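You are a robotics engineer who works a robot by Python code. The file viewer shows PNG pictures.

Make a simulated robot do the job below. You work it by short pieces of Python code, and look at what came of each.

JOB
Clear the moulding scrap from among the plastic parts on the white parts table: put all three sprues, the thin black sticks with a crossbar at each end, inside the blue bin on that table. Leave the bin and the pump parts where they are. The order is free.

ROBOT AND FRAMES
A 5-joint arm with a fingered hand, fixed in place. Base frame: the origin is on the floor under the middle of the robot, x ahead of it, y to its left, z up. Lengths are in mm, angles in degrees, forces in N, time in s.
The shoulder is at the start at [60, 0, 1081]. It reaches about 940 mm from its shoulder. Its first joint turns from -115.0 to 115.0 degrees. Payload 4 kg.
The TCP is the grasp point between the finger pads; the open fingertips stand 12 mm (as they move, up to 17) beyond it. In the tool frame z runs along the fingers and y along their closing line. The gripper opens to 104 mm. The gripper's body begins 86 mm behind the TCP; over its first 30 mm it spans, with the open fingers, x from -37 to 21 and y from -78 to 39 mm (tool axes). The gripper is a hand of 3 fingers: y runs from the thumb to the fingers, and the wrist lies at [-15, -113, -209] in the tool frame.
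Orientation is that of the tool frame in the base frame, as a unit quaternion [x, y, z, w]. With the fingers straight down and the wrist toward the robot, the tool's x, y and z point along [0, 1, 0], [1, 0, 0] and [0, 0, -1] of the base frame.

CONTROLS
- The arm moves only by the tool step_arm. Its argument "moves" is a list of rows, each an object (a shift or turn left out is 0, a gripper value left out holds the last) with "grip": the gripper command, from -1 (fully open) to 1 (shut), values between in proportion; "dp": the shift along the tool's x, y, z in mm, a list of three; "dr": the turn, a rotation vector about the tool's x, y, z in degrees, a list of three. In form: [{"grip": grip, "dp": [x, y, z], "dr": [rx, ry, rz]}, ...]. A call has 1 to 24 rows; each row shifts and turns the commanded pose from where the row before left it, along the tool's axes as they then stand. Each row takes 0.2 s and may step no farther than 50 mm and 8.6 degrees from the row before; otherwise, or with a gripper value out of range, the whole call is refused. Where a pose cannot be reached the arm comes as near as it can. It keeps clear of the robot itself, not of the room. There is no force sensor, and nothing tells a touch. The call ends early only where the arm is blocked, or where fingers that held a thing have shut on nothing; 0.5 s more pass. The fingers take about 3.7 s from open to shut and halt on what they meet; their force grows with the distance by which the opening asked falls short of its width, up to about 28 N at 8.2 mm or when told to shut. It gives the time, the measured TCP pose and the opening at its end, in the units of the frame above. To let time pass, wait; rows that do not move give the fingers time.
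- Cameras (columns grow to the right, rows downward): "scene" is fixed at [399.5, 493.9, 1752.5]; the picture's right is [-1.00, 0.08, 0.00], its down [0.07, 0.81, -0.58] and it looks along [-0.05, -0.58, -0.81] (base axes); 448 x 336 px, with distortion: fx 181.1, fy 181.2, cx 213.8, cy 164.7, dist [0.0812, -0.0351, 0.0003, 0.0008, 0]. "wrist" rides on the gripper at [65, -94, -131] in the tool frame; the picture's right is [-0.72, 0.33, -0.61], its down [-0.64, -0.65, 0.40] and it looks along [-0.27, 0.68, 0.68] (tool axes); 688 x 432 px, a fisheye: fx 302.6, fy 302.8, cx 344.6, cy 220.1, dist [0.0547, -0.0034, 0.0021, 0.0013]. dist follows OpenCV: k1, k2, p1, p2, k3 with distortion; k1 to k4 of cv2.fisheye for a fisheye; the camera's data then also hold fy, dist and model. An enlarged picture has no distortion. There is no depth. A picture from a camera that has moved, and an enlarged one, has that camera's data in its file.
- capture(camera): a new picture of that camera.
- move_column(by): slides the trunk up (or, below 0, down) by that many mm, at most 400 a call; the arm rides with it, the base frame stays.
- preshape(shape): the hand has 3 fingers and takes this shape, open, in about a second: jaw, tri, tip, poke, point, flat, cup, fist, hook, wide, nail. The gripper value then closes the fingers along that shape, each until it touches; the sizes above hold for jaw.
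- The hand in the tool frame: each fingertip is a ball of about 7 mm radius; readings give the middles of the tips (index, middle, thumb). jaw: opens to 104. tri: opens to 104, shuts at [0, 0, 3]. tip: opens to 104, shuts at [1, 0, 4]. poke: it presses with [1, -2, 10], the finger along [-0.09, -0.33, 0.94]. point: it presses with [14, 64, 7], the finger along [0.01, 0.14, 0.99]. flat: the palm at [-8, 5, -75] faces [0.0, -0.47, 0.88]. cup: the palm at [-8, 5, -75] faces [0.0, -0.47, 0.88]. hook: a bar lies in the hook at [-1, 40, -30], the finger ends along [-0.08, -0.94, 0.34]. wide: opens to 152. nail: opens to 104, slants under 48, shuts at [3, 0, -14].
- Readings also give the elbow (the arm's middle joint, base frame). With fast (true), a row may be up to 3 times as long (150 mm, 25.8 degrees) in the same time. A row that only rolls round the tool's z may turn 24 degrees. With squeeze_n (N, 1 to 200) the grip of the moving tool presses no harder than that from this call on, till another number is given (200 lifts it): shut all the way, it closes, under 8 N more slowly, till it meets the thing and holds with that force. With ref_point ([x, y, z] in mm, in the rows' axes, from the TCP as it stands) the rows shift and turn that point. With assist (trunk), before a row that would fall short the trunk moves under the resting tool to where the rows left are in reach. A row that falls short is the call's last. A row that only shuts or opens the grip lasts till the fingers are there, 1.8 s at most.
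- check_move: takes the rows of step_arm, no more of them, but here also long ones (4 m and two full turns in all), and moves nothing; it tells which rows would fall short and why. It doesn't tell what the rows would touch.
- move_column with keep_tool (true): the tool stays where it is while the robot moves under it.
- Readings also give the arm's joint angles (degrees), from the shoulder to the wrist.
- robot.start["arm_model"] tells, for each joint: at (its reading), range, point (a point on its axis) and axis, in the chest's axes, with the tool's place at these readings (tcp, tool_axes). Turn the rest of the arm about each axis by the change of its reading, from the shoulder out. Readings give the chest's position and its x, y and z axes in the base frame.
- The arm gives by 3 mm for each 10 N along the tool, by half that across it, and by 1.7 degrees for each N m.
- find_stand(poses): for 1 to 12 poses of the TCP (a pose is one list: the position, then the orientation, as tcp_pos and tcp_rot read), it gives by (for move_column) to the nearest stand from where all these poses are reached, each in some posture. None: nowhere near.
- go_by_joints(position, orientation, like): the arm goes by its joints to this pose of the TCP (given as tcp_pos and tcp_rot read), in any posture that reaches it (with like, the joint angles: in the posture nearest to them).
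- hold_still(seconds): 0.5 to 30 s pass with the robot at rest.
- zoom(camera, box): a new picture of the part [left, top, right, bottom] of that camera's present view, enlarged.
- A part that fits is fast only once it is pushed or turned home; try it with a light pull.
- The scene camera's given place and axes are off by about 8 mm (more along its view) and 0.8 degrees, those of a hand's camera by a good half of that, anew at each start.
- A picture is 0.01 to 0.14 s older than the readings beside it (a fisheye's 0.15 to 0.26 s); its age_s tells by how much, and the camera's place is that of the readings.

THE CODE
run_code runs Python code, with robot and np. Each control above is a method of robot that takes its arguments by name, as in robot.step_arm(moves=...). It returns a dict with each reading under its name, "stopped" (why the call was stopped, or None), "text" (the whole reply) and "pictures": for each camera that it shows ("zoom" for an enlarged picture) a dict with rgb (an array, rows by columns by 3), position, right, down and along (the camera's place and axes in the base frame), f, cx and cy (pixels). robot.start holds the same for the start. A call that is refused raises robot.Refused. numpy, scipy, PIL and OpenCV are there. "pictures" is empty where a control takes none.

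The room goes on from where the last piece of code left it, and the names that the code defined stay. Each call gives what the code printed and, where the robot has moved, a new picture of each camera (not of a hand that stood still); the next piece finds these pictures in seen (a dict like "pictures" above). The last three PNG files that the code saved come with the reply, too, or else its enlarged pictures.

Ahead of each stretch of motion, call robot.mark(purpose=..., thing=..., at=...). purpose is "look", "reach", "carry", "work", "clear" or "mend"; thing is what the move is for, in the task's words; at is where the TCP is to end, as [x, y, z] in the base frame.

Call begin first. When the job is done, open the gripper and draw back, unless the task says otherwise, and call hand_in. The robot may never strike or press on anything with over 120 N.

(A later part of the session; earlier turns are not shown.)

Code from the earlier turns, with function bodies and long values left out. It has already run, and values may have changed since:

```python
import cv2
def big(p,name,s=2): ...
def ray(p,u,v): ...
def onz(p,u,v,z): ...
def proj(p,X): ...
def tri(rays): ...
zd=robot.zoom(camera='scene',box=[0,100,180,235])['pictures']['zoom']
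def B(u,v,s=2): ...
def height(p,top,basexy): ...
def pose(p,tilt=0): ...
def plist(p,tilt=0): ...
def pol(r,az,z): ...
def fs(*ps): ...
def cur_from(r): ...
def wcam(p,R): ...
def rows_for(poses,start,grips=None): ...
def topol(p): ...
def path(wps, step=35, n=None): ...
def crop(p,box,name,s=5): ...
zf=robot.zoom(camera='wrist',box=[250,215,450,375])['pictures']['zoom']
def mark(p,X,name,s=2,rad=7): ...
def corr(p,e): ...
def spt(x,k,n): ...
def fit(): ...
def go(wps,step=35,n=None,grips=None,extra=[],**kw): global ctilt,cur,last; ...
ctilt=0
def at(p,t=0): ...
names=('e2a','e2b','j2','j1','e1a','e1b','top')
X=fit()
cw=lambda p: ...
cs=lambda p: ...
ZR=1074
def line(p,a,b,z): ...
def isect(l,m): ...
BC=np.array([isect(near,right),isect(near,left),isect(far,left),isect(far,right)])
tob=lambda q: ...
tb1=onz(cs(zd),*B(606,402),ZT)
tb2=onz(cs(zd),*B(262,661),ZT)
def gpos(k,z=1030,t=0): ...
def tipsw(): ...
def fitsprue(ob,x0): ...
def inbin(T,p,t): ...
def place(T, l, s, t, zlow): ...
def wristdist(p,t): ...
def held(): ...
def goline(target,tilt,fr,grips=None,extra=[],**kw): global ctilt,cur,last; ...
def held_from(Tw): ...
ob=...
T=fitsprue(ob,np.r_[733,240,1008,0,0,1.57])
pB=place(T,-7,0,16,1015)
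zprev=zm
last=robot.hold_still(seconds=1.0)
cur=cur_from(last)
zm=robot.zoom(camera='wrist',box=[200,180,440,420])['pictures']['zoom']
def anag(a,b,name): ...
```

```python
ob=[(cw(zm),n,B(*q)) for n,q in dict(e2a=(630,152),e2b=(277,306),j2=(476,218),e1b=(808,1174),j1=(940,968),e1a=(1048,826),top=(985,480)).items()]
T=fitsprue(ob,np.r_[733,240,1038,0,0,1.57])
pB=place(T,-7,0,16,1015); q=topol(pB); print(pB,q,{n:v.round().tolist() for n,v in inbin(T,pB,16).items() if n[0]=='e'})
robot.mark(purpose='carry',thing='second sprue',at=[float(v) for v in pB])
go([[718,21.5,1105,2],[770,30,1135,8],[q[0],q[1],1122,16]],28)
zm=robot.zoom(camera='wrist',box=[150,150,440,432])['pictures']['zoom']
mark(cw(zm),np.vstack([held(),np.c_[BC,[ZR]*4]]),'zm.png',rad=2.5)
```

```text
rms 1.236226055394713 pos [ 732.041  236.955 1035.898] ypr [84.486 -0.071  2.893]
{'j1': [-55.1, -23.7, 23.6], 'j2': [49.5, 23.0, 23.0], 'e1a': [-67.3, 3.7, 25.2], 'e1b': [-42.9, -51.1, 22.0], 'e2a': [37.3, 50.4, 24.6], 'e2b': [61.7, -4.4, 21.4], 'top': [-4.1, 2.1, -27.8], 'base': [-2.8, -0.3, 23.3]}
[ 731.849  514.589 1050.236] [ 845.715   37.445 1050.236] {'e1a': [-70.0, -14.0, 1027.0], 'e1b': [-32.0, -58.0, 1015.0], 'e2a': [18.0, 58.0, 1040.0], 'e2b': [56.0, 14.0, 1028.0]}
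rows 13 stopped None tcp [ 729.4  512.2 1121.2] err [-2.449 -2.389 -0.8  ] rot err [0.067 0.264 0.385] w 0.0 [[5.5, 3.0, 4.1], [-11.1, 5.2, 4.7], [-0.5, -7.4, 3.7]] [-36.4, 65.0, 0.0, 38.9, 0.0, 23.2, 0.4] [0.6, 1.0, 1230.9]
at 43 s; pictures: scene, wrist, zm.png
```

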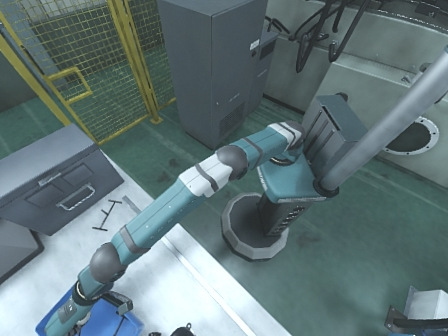

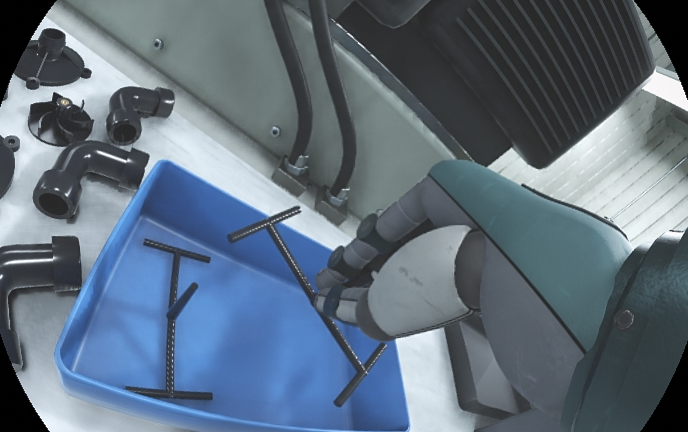

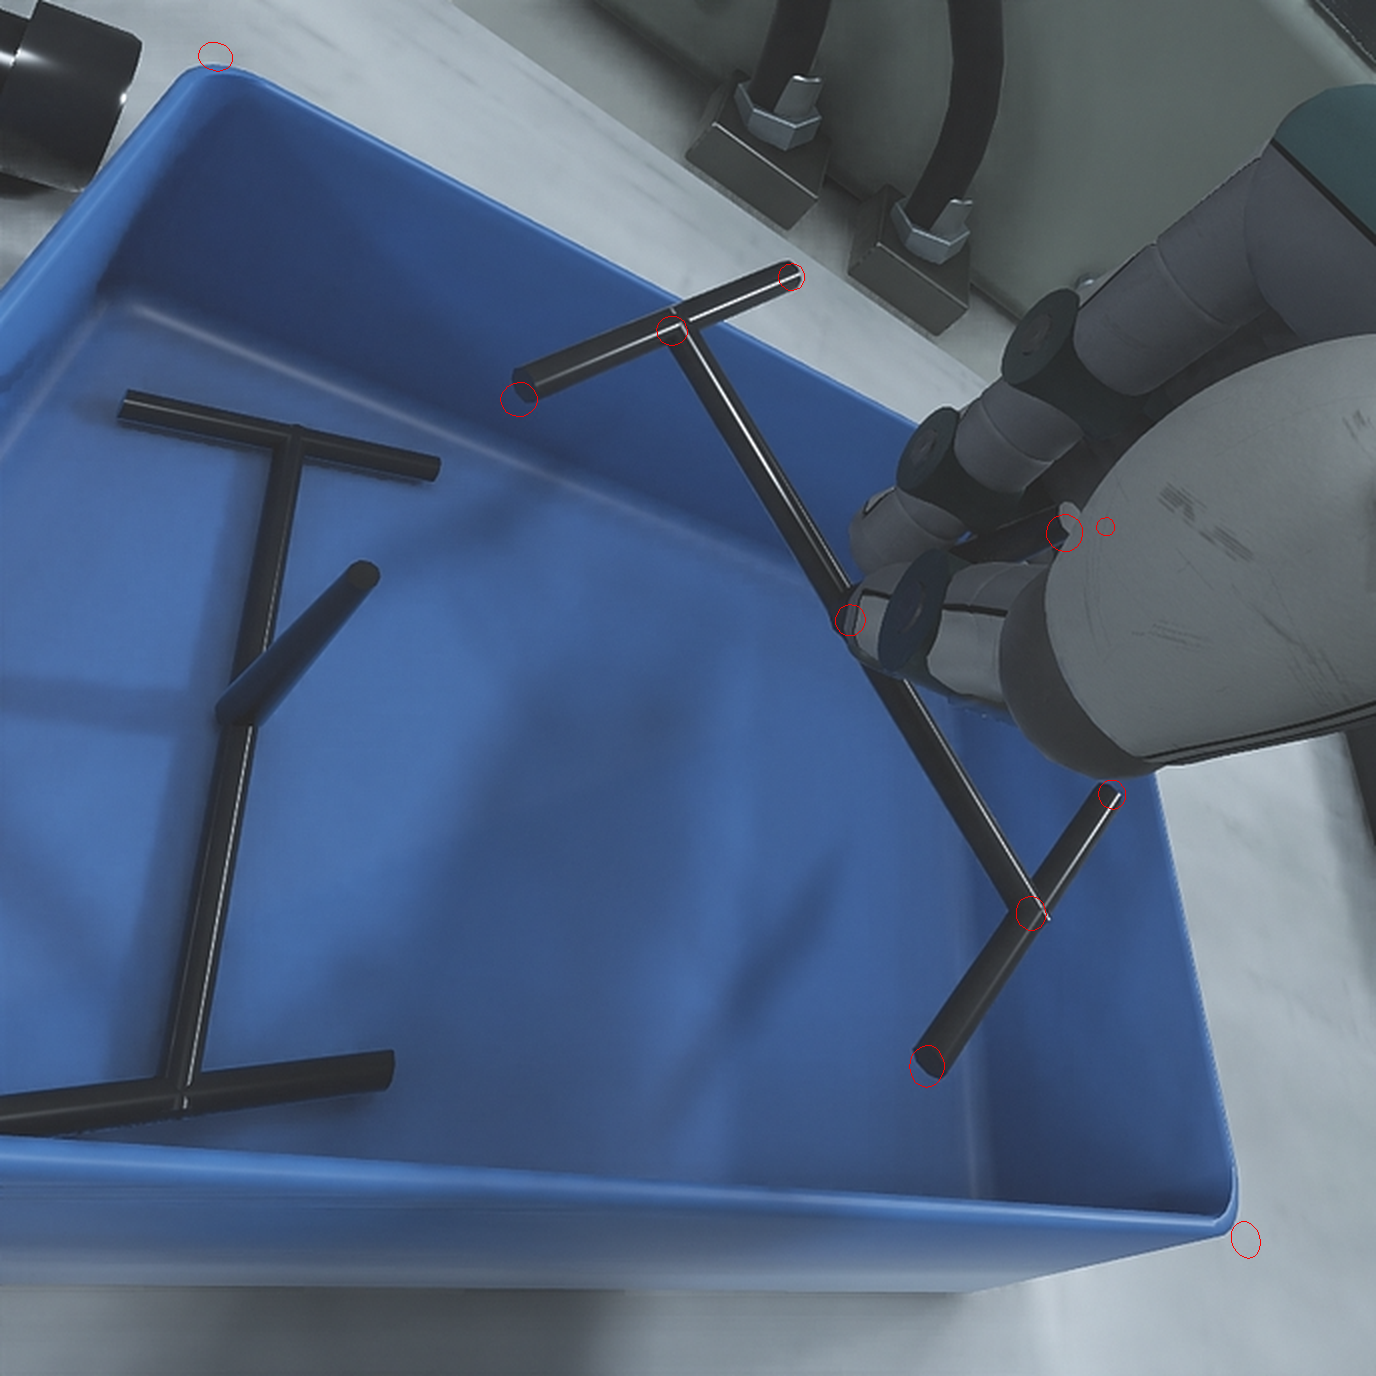

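```python
ob=[(cw(zm),n,B(*q)) for n,q in dict(e2a=(438,469),e2b=(123,404),j2=(290,439),j1=(177,1097),e1a=(393,1070),top=(364,575)).items()]
Tc=fitsprue(ob,np.r_[685,556,1011,0,0,1.06]); print({n:tob(cur[0]+cur[1]@v).round().tolist() for n,v in Tc.items()})
goline(pB,16,[8,16,18,16,10,4])
robot.mark(purpose='clear',thing='second sprue, in the bin',at=[float(pB[0]),float(pB[1]),1115])
last=robot.step_arm(moves=[{'grip':0.45}]); cur=cur_from(last); print(last['grip_width'],cur[0])
zm=robot.zoom(camera='wrist',box=[150,130,450,432])['pictures']['zoom']; big(zm,'zm.png')
# toolbox handle: distance from the toolbox's face
tn=np.array([-(tb2-tb1)[1],(tb2-tb1)[0],0]); tn/=np.linalg.norm(tn); tt=np.array([tn[1],-tn[0],0])
tot=lambda P:np.array([(P-tb1)@tt,(P-tb1)@tn,P[2]])
for a,b in (((795,535),(460,456)),((748,95),(343,535))):
    P,e=tri([ray(cw(zf),*B(*a)),ray(cs(zd),*B(*b))]); print('handle',tot(P),e)
g=gpos('A',1025.5); p,R=pose(g); print('A',tot(g))
for v in ([-28,74,-50],[-28,50,-50],[-37,39,-100],[-60,-113,-209],[-60,-60,-160]): print(v,tot(p+R@v))
```

```text
rms 0.6139258855058236 pos [ 683.874  555.548 1011.855] ypr [64.401  0.169 -0.148]
{'j1': [34.1, -89.3, 88.3], 'j2': [88.3, 7.5, 116.6], 'e1a': [7.6, -75.6, 91.9], 'e1b': [60.5, -103.1, 84.6], 'e2a': [61.8, 21.3, 120.3], 'e2b': [114.8, -6.2, 113.0], 'top': [61.7, -26.8, 53.2], 'base': [61.2, -40.9, 102.4]}
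{'j1': [49.0, -58.0, 1012.0], 'j2': [72.0, 54.0, 1012.0], 'e1a': [19.0, -52.0, 1012.0], 'e1b': [78.0, -64.0, 1012.0], 'e2a': [43.0, 60.0, 1012.0], 'e2b': [102.0, 48.0, 1012.0], 'top': [61.0, -2.0, 1063.0], 'base': [60.0, -2.0, 1012.0]}
stopped None t 44.9 tcp [ 734.5  514.8 1052.3] err [2.651 0.211 2.064] rot err [-0.203 -0.178 -0.142] w 0.0 [[5.5, 3.0, 4.1], [-11.1, 5.2, 4.7], [-0.5, -7.4, 3.7]]
29.8 [ 735.7  514.6 1052.9]
handle [ 112.28    15.16  1080.904] [0.2, 0.2]
handle [ 203.913   14.468 1084.741] [0.1, 0.1]
A [ 131.959   89.061 1025.5  ]
[-28, 74, -50] [ 179.452   25.78  1075.5  ]
[-28, 50, -50] [ 159.185   38.635 1075.5  ]
[-37, 39, -100] [ 145.076   36.927 1125.5  ]
[-60, -113, -209] [   4.398   98.917 1234.5  ]
[-60, -60, -160] [  49.155   70.53  1185.5  ]
at 46 s; pictures: scene, wrist, zm.png
```

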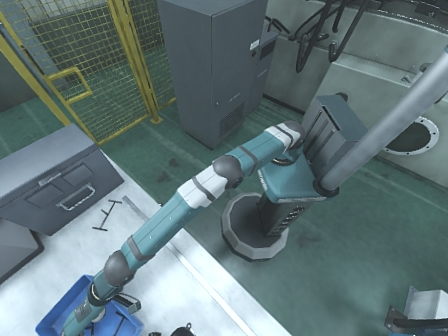

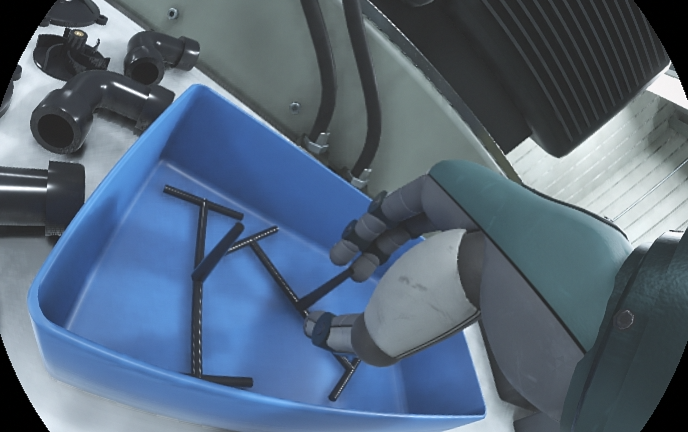

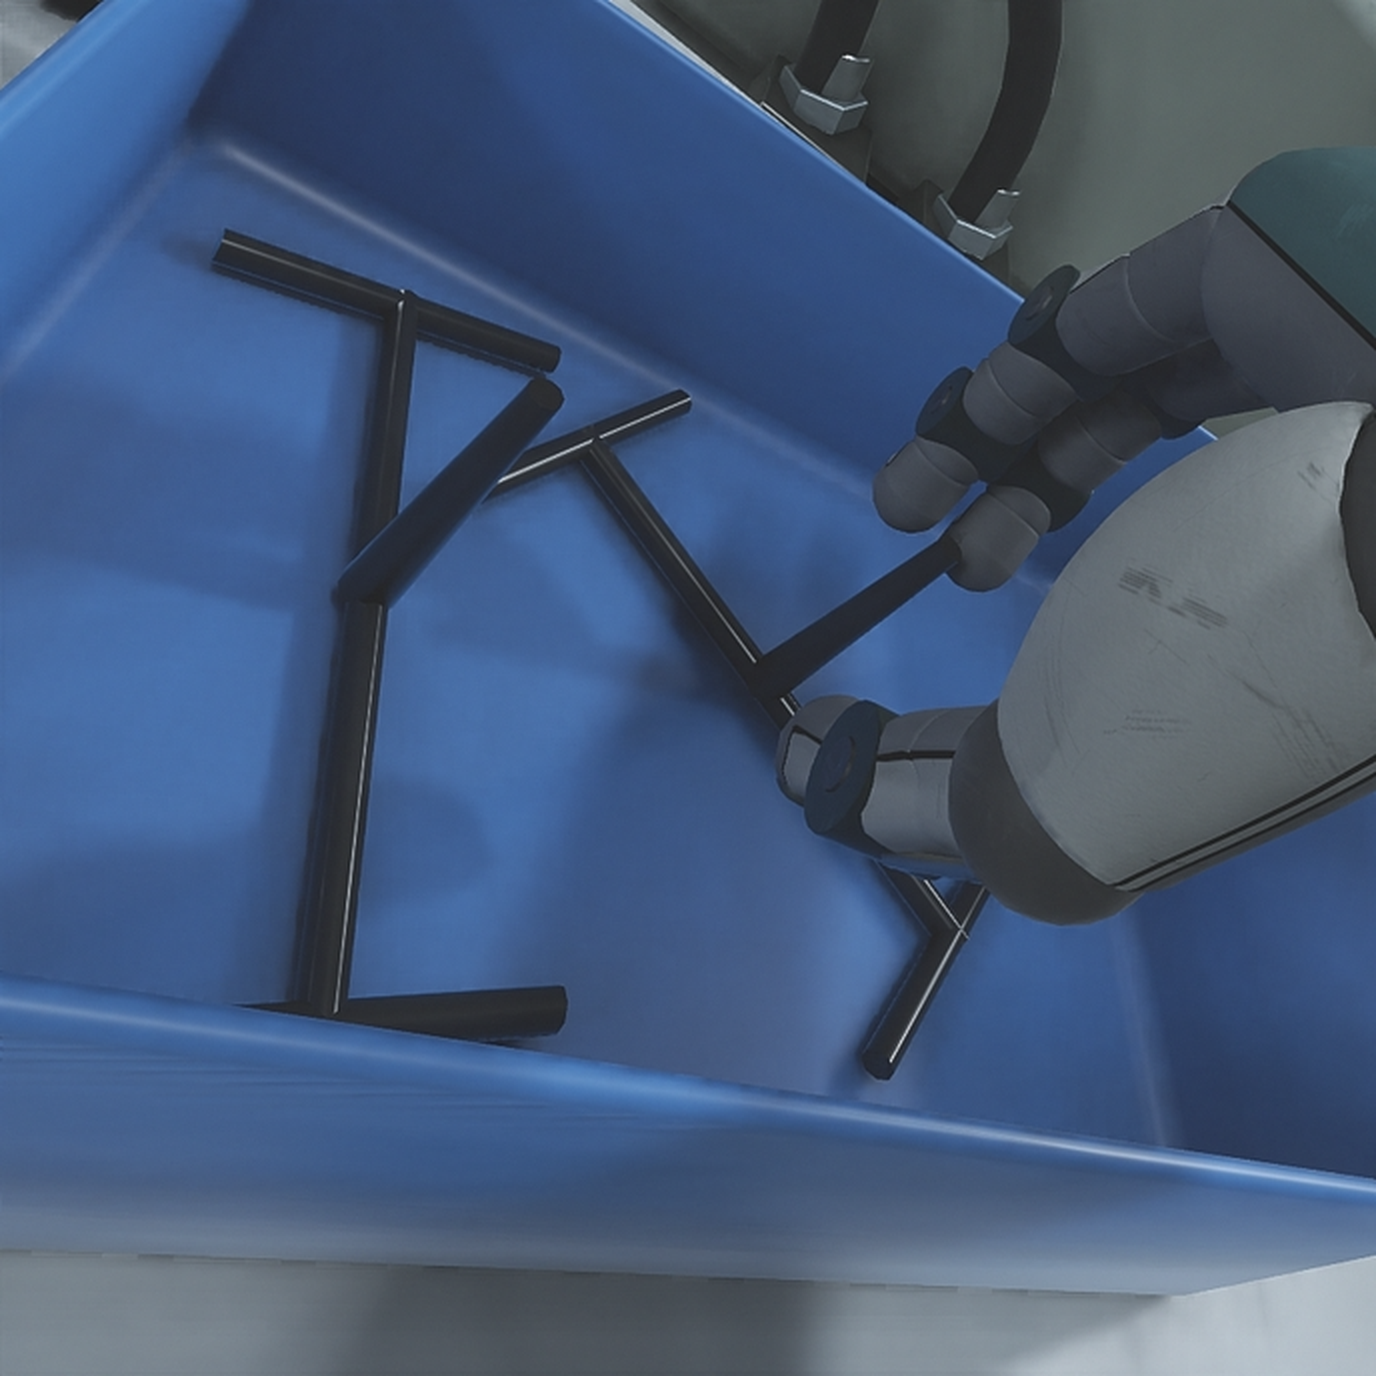

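```python
ob=[(cw(zm),n,B(*q)) for n,q in dict(e2a=(688,400),j2=(591,442),j1=(951,927),e1b=(878,1066),top=(949,553)).items()]
Tb=fitsprue(ob,np.r_[738,516,1012,0,0,1.8]); print({n:tob(cur[0]+cur[1]@v).round().tolist() for n,v in Tb.items()})
g=gpos('A',1026); q=topol(g); q0=topol(cur[0]); print(g,q)
robot.mark(purpose='reach',thing='third sprue',at=[float(v) for v in g])
wps=[[q0[0]-1,q0[1],1088,16],[q0[0]-20,q0[1]-2.0,1120,12],[765,22,1120,2],[q[0],q[1],1088,0]]
print(min(tot(p+R@[-28,50,-50])[1] for p,R in path([[*q0,ctilt]]+wps,30)))
go(wps,30)
zm=robot.zoom(camera='wrist',box=[180,190,420,430])['pictures']['zoom']
mark(cw(zm),np.array([spt(X,'A',n) for n in names]),'zm.png',rad=2.5)
print(dict(zip(names,((proj(cw(zm),[spt(X,'A',n) for n in names])+.5)*2).round().tolist())))
zo=robot.zoom(camera='scene',box=[50,165,130,235])['pictures']['zoom']; big(zo,'zo.png',3)
```

```text
rms 0.8670207672902034 pos [ 748.619  520.731 1008.835] ypr [103.51   -0.129  -1.712]
{'j1': [-55.3, -20.4, 40.3], 'j2': [50.1, 22.8, 52.2], 'e1a': [-67.1, 6.4, 47.2], 'e1b': [-43.6, -47.2, 33.4], 'e2a': [38.4, 49.6, 59.1], 'e2b': [61.9, -4.0, 45.3], 'top': [-2.3, 14.1, -3.3], 'base': [-2.6, 1.2, 46.2]}
{'j1': [-57.0, -26.0, 1009.0], 'j2': [32.0, 46.0, 1009.0], 'e1a': [-76.0, -3.0, 1010.0], 'e1b': [-38.0, -49.0, 1008.0], 'e2a': [13.0, 69.0, 1010.0], 'e2b': [51.0, 23.0, 1008.0], 'top': [-11.0, 9.0, 1060.0], 'base': [-12.0, 10.0, 1009.0]}
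[ 793.786  179.221 1026.   ] [ 754.873   13.703 1026.   ]
38.635075279428534
rows 15 stopped None tcp [ 795.1  181.3 1086.1] err [ 1.314  2.079 -1.9  ] rot err [ 0.233  0.107 -0.011] w 28.6 [[5.5, 21.2, 3.8], [-10.5, 22.2, 4.1], [0.0, -22.8, 2.6]] [-12.7, 55.3, 0.0, 56.6, 0.0, 31.3, 0.1] [0.7, 0.9, 1230.9]
{'e2a': [642.0, 239.0], 'e2b': [325.0, 376.0], 'j2': [498.0, 301.0], 'j1': [832.0, 923.0], 'e1a': [950.0, 804.0], 'e1b': [688.0, 1069.0], 'top': [830.0, 543.0]}
at 50 s; pictures: scene, wrist, zm.png, zo.png
```

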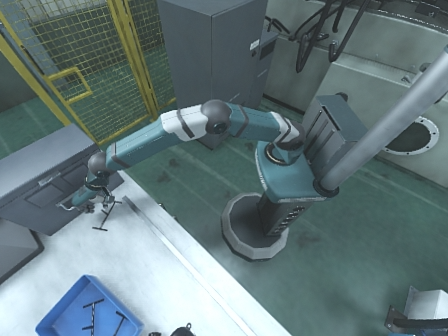

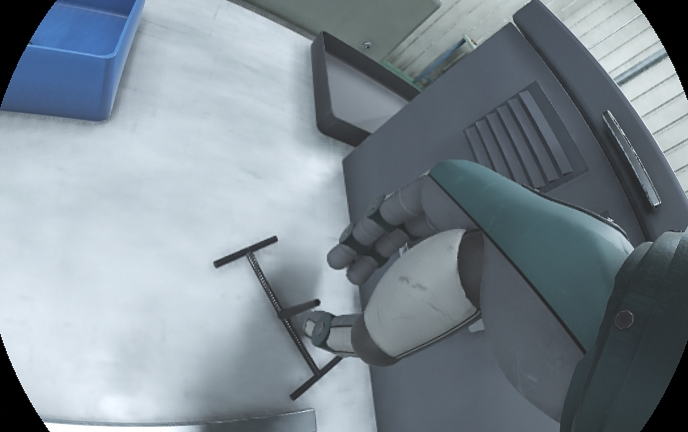

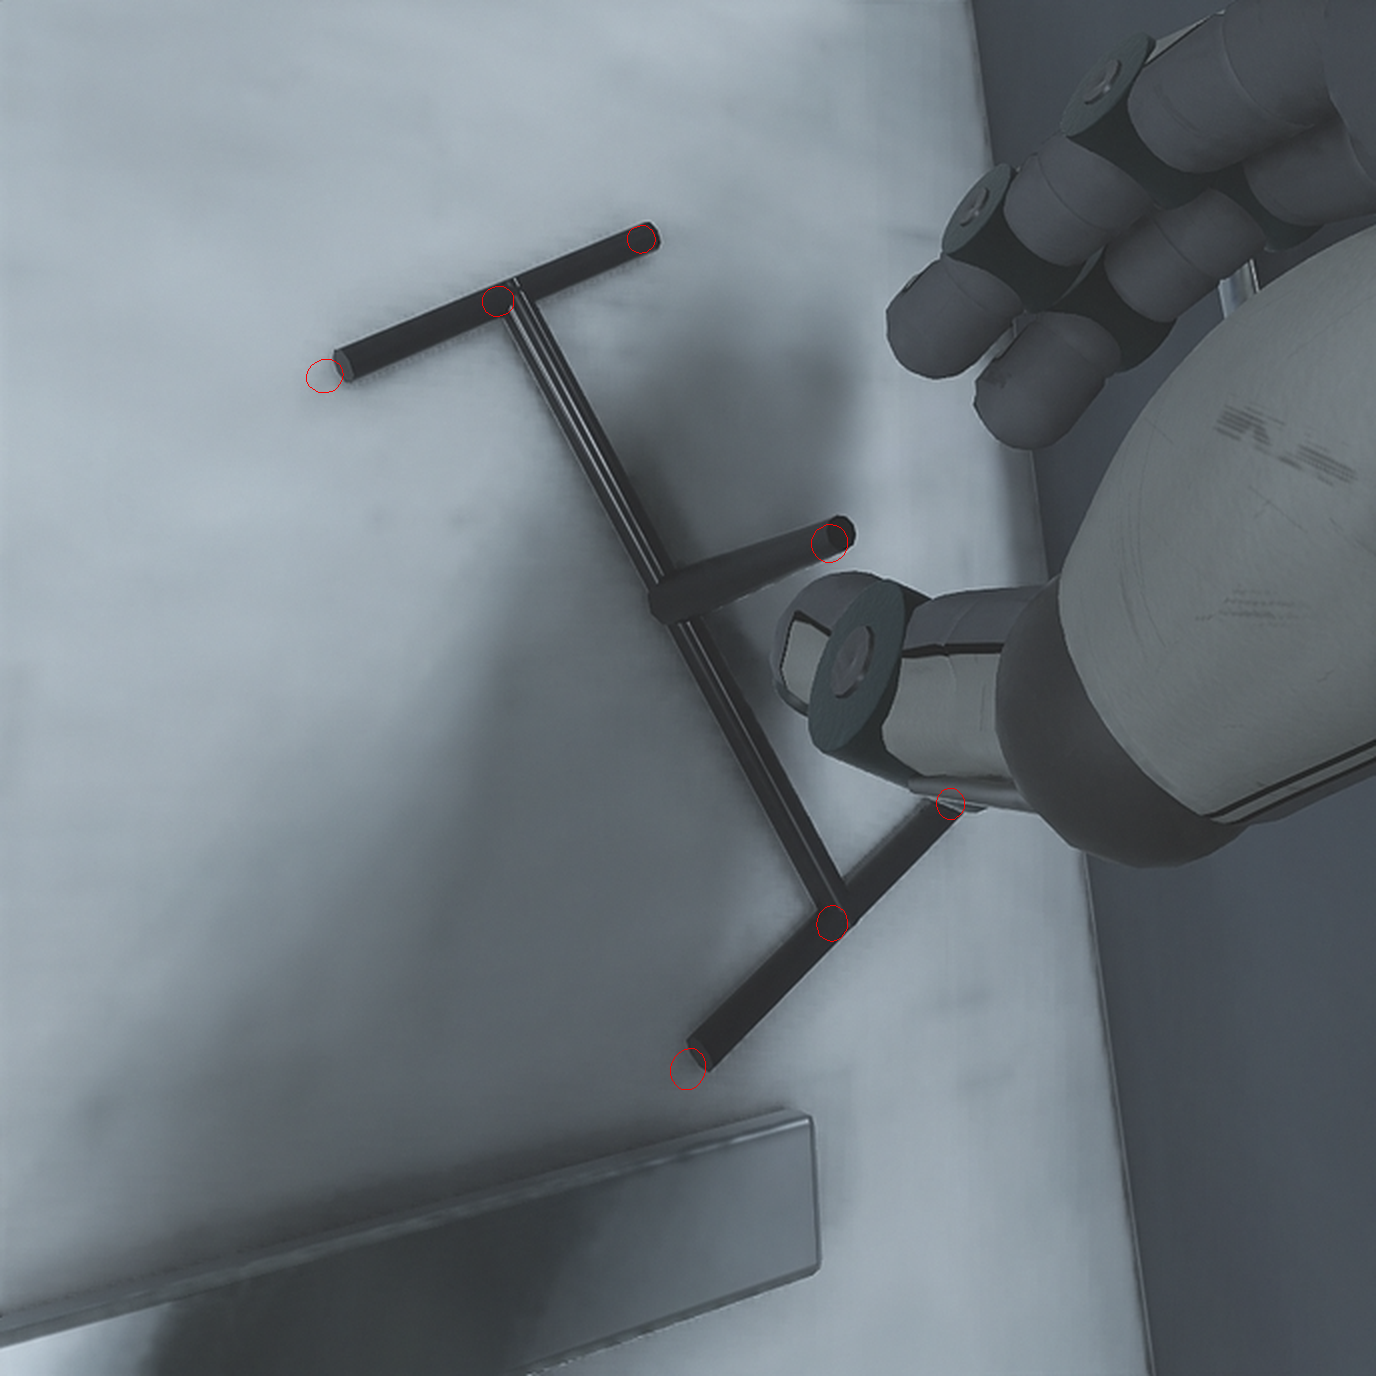

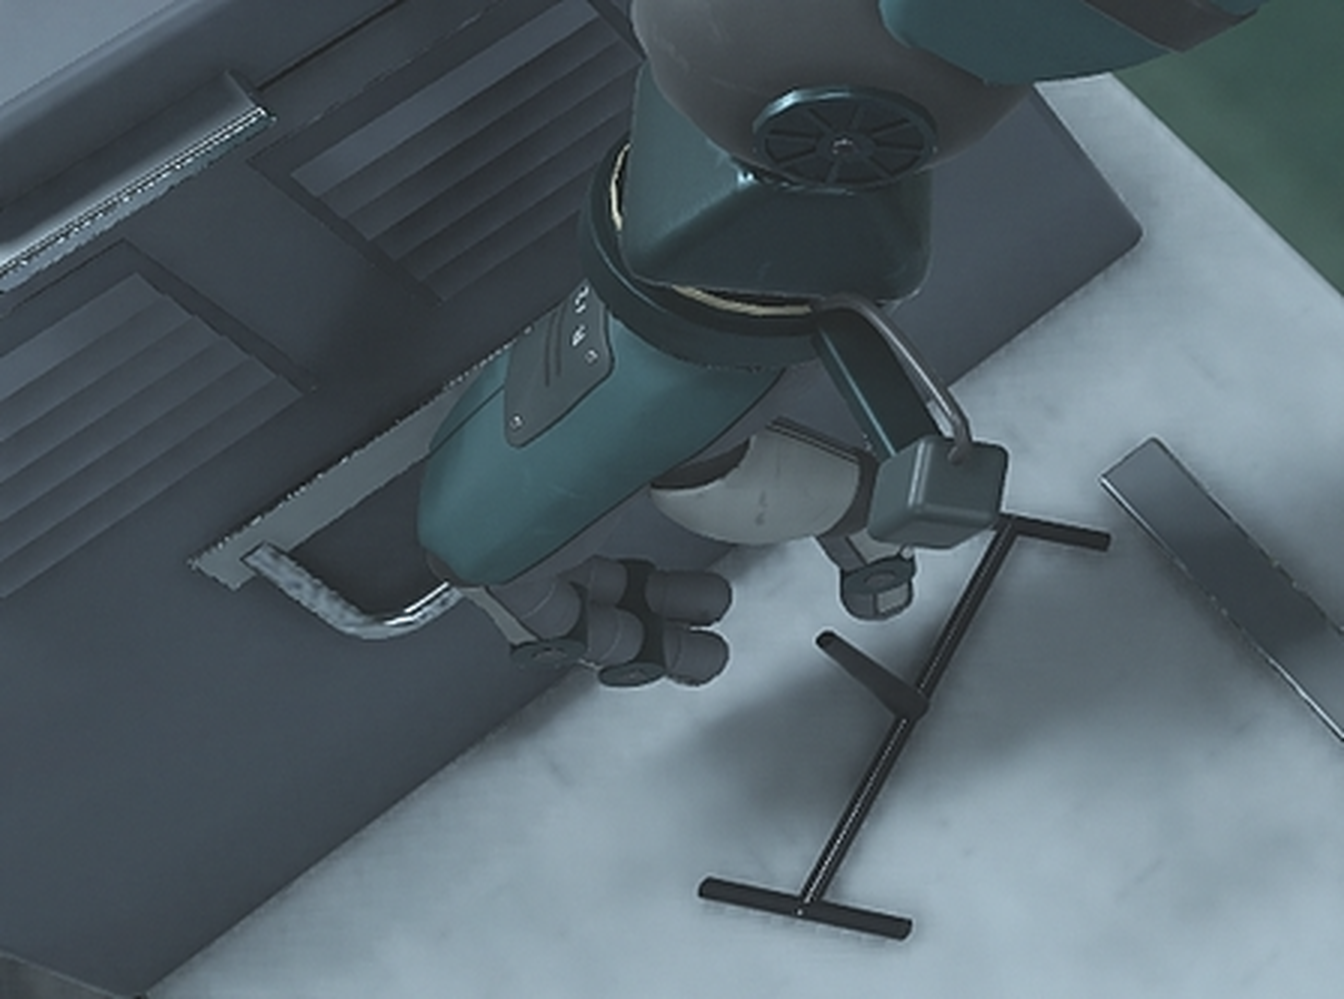

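```python
ob=[(cw(zm),n,B(*q)) for n,q in dict(e2a=(655,234),e2b=(344,365),j2=(513,294),j1=(838,917),e1b=(699,1056),top=(841,533)).items()]
T=fitsprue(ob,np.r_[795,177,1008,0,0,1.3])
g=cur[0]+cur[1]@(T['base']-[-2.0,0.5,18.5]); print(g,tot(g))
goline(g,0,[7,14,16,13,7,3])
zm=robot.zoom(camera='wrist',box=[200,180,440,420])['pictures']['zoom']
mark(cw(zm),np.array([spt(X,'A',n) for n in names]),'zm.png',rad=2.5)
print(dict(zip(names,((proj(cw(zm),[spt(X,'A',n) for n in names])+.5)*2).round().tolist())))
```

```text
rms 0.5615269316550939 pos [ 797.622  176.649 1007.762] ypr [74.279  0.11   0.128]
{'j1': [-55.7, -25.4, 78.2], 'j2': [45.2, 28.9, 78.4], 'e1a': [-69.9, 1.0, 78.2], 'e1b': [-41.4, -51.9, 78.3], 'e2a': [30.9, 55.4, 78.3], 'e2b': [59.4, 2.5, 78.5], 'top': [-5.1, 1.7, 27.1], 'base': [-5.2, 1.8, 78.3]}
[ 796.779  178.475 1026.267] [ 133.549   86.418 1026.267]
stopped None t 51.1 tcp [ 795.7  177.1 1026.8] err [-1.079 -1.375  0.533] rot err [ 0.412 -0.037 -0.116] w 28.6 [[5.5, 21.2, 3.8], [-10.5, 22.2, 4.1], [0.0, -22.8, 2.6]]
{'e2a': [666.0, 128.0], 'e2b': [291.0, 264.0], 'j2': [501.0, 188.0], 'j1': [938.0, 989.0], 'e1a': [1063.0, 840.0], 'e1b': [779.0, 1180.0], 'top': [989.0, 472.0]}
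at 51 s; pictures: scene, wrist, zm.png
```

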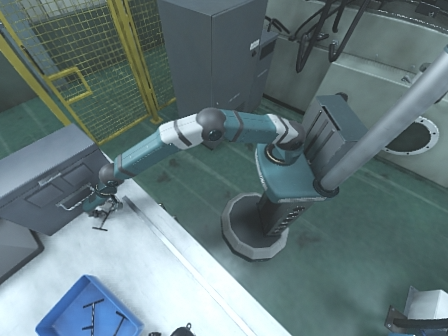

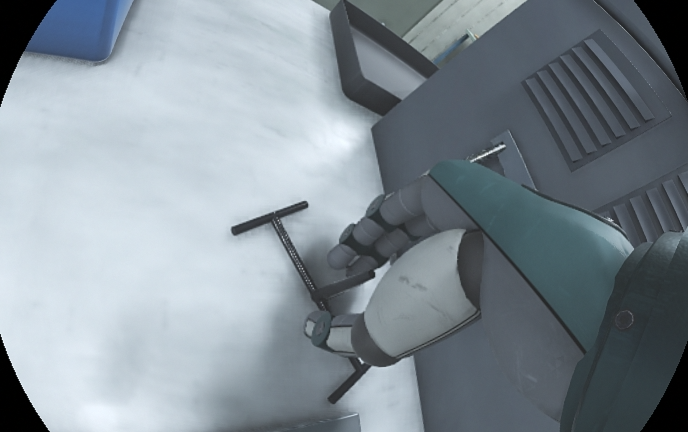

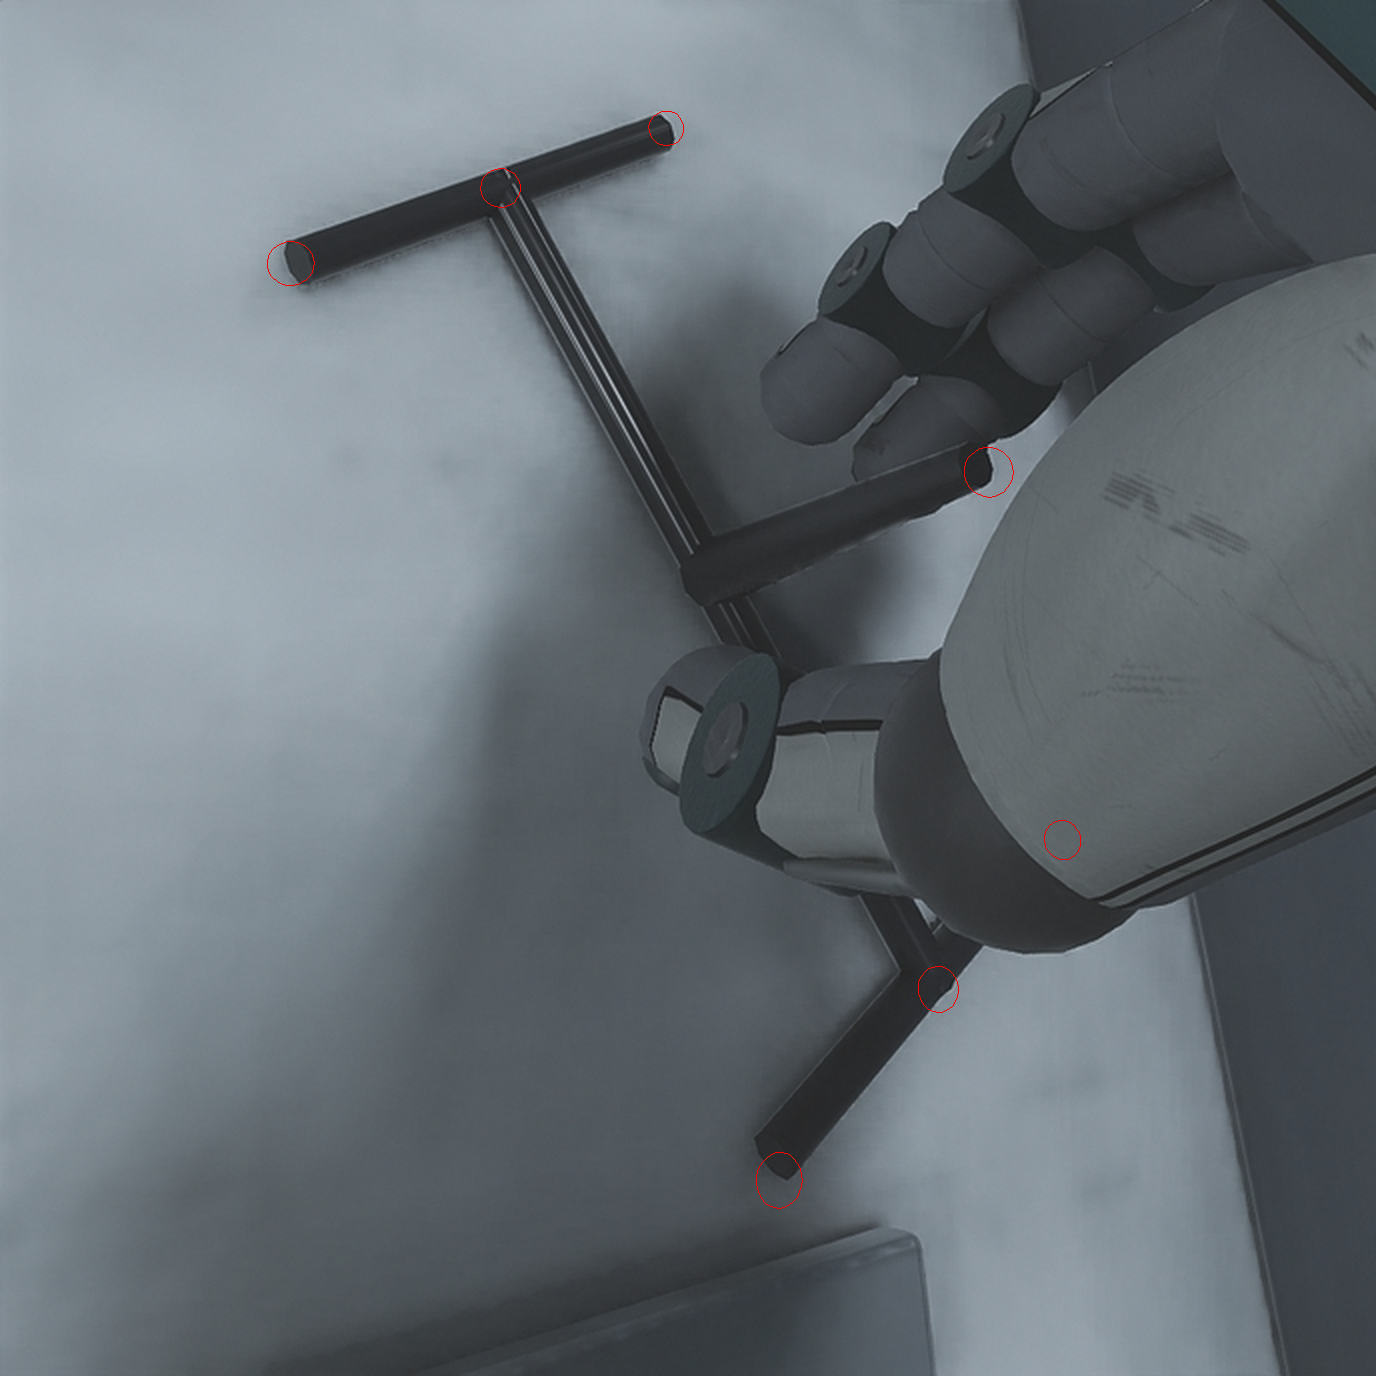

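```python
ob=[(cw(zm),n,B(*q)) for n,q in dict(e2a=(669,131),e2b=(299,262),j2=(501,188),e1b=(775,1158),j1=(926,974),top=(976,464)).items()]
T=fitsprue(ob,np.r_[795,177,1008,0,0,1.3])
if abs(T['base'][0]+2)<2.5:
    last=robot.step_arm(moves=[{'grip':0.975},{}],squeeze_n=3.5); cur=cur_from(last); print(last['fingertips'])
    robot.mark(purpose='carry',thing='third sprue',at=[762,488,1058])
    goline(cur[0]+[-2,2,30],0,[2,4,6,7,7,4])
    zm=robot.zoom(camera='wrist',box=[200,180,440,420])['pictures']['zoom']; mark(cw(zm),held(),'zm.png',rad=2.5)
    zo=robot.zoom(camera='scene',box=[30,256,150,336])['pictures']['zoom']; big(zo,'zo.png',3)
```

```text
rms 0.8779152511997316 pos [ 797.679  177.159 1004.55 ] ypr [74.652  0.159 -0.015]
{'j1': [-51.0, -24.7, 22.3], 'j2': [50.2, 28.9, 22.2], 'e1a': [-65.0, 1.8, 22.1], 'e1b': [-36.9, -51.3, 22.5], 'e2a': [36.2, 55.5, 22.0], 'e2b': [64.3, 2.4, 22.4], 'top': [-0.3, 1.8, -28.9], 'base': [-0.4, 2.1, 22.2]}
[[6.0, -0.2, 3.1], [-12.1, 4.2, 4.9], [0.9, -8.6, 2.5]]
stopped None t 54.8 tcp [ 794.   179.8 1056.7] err [ 0.3  0.8 -0.3] rot err [-0.233 -0.107 -0.098] w 0.2 [[6.0, -0.2, 3.1], [-12.3, 2.9, 5.5], [0.2, -9.8, 3.3]]
at 55 s; pictures: scene, wrist, zm.png, zo.png
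```

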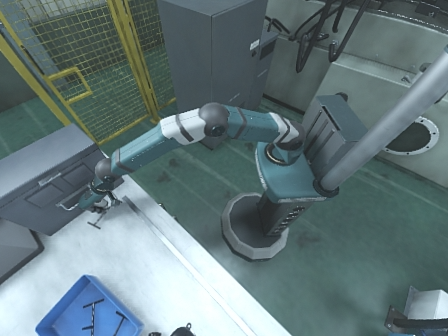

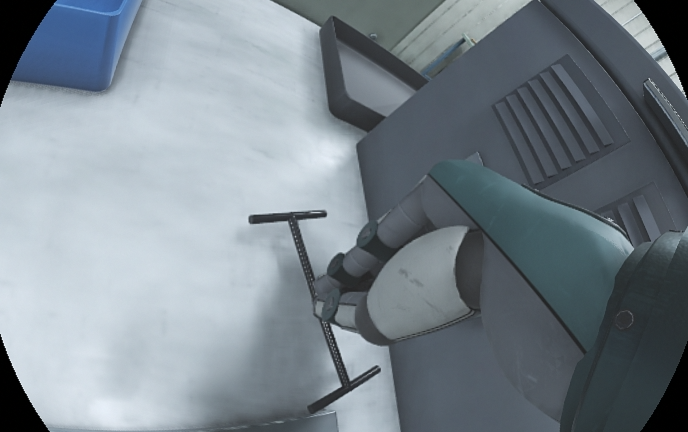

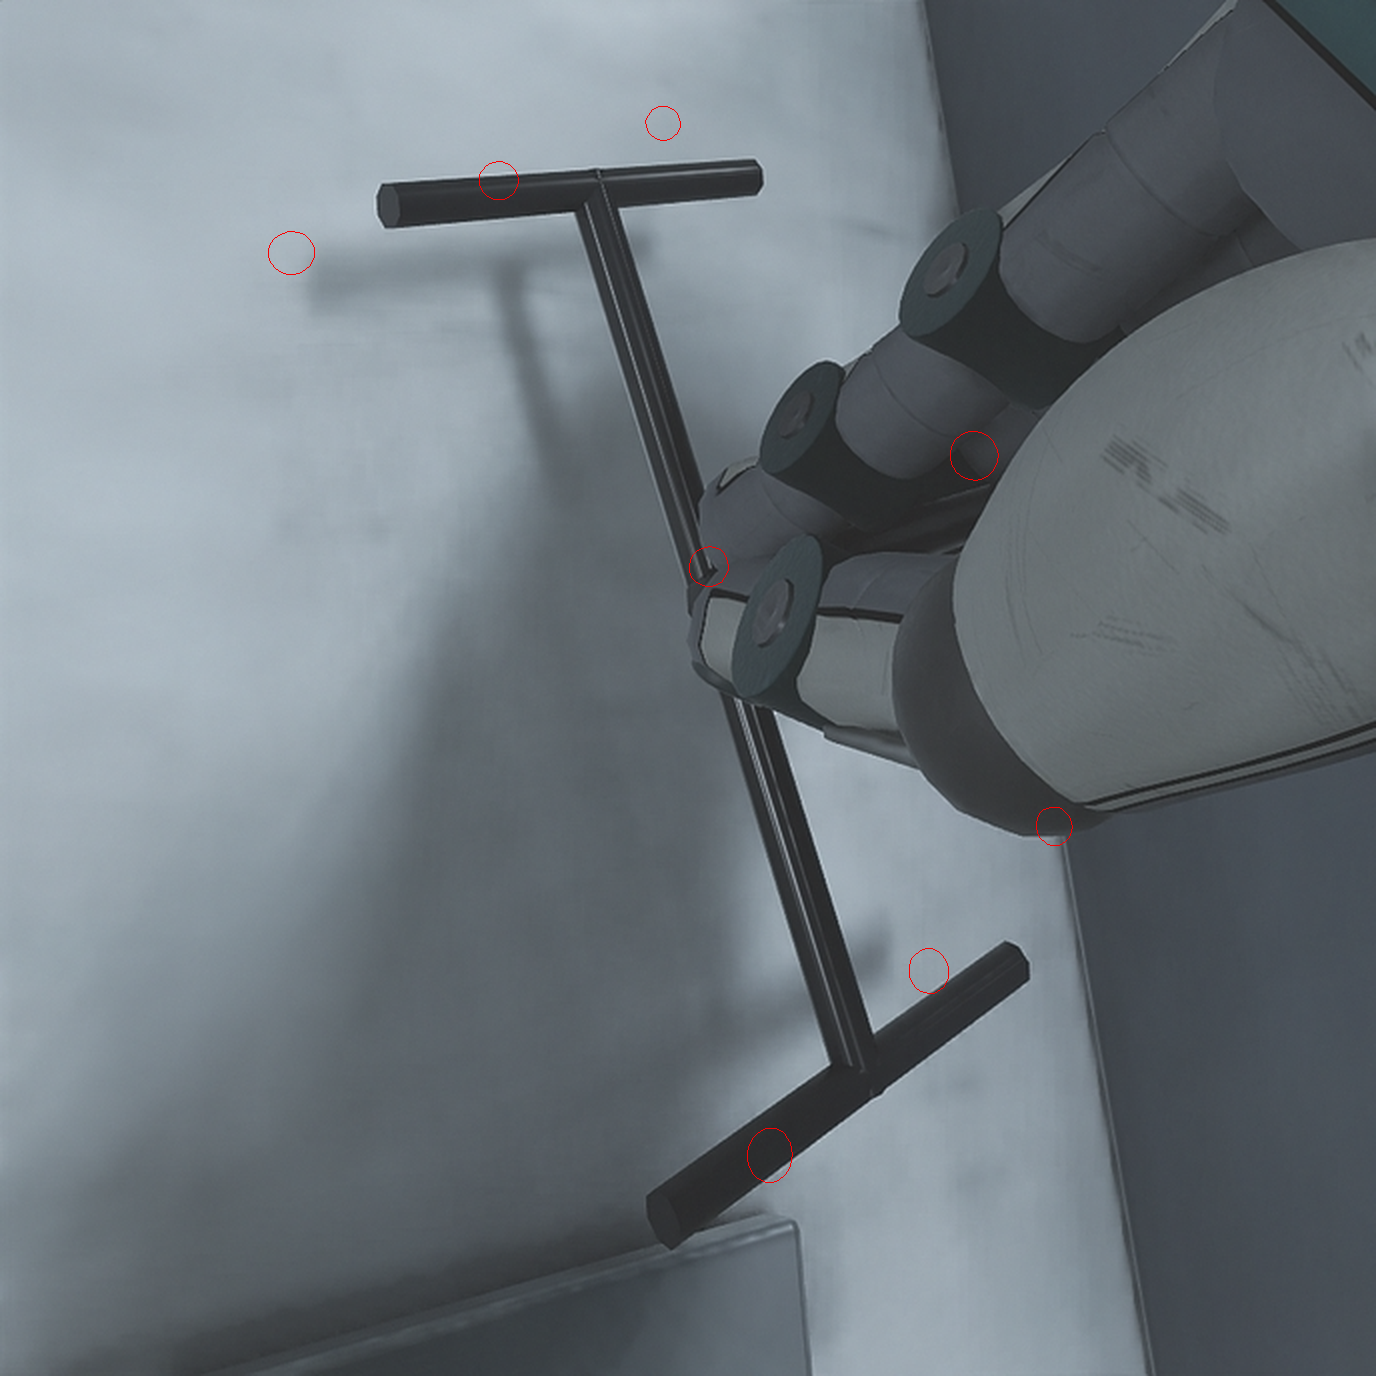

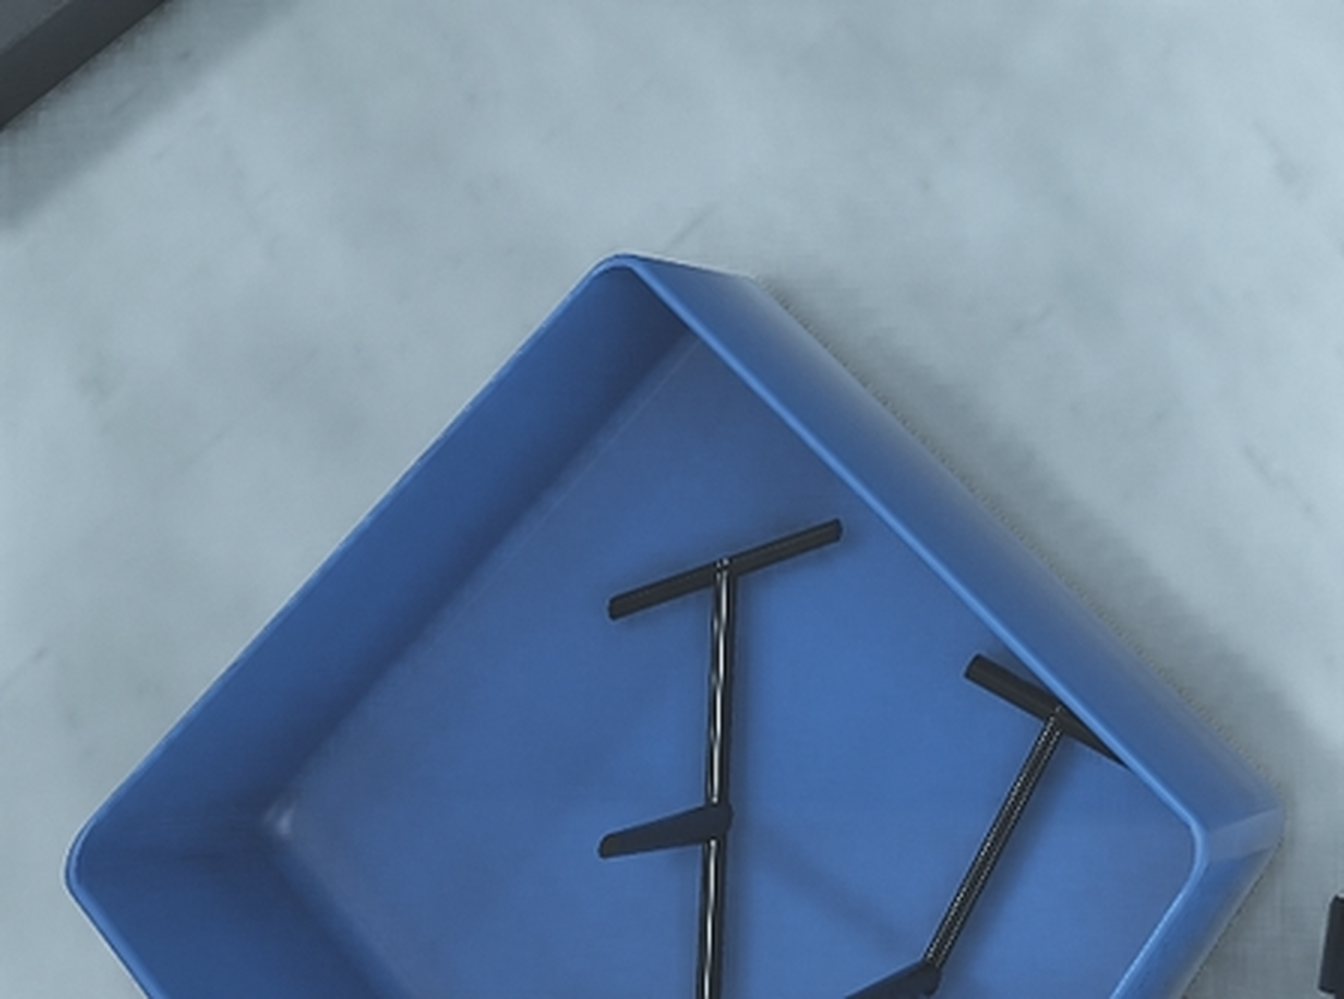

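```python
ob=[(cw(zm),n,B(*q)) for n,q in dict(e2a=(758,176),e2b=(389,205),j2=(592,190),e1b=(663,1221),j1=(863,1077),e1a=(1018,960)).items()]
T=fitsprue(ob,np.r_[795,177,1038,0,0,1.1])
zprev=zm
last=robot.hold_still(seconds=1.0); cur=cur_from(last); print(last['fingertips'],last['clock'])
zm=robot.zoom(camera='wrist',box=[200,180,440,420])['pictures']['zoom']
anag(zprev,zm,'d.png')
for n,q in dict(e1a=(611,609),e1b=(840,530),base=(714,822),Cbase=(922,978),Ce1a=(972,667)).items(): print(n,tob(onz(cs(zo),*B(*q,3),1011)))
print(tob(onz(cs(zo),*B(620,258,3),1074)),tob(onz(cs(zo),*B(72,875,3),1074)),tob(onz(cs(zo),*B(1203,845,3),1074)))
```

```text
rms 0.436950072918221 pos [ 793.712  175.929 1034.667] ypr [61.646 -1.789  1.43 ]
{'j1': [-46.9, -38.8, 23.8], 'j2': [39.5, 36.4, 20.3], 'e1a': [-66.6, -16.1, 24.6], 'e1b': [-27.2, -61.5, 22.9], 'e2a': [19.8, 59.0, 21.2], 'e2b': [59.2, 13.7, 19.4], 'top': [-5.8, -1.1, -29.1], 'base': [-3.7, -1.2, 22.0]}
[[6.0, -0.2, 3.1], [-12.3, 2.9, 5.5], [0.2, -9.8, 3.3]] 55.8
e1a [ -75.973   -5.794 1011.   ]
e1b [ -37.332  -52.433 1011.   ]
base [ -12.799    7.504 1011.   ]
Cbase [  58.678   -2.115 1011.   ]
Ce1a [  18.775  -52.068 1011.   ]
[-114.873  -75.236 1074.   ] [-111.432   76.786 1074.   ] [ 112.736  -75.296 1074.   ]
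at 56 s; pictures: scene, wrist, d.png
```

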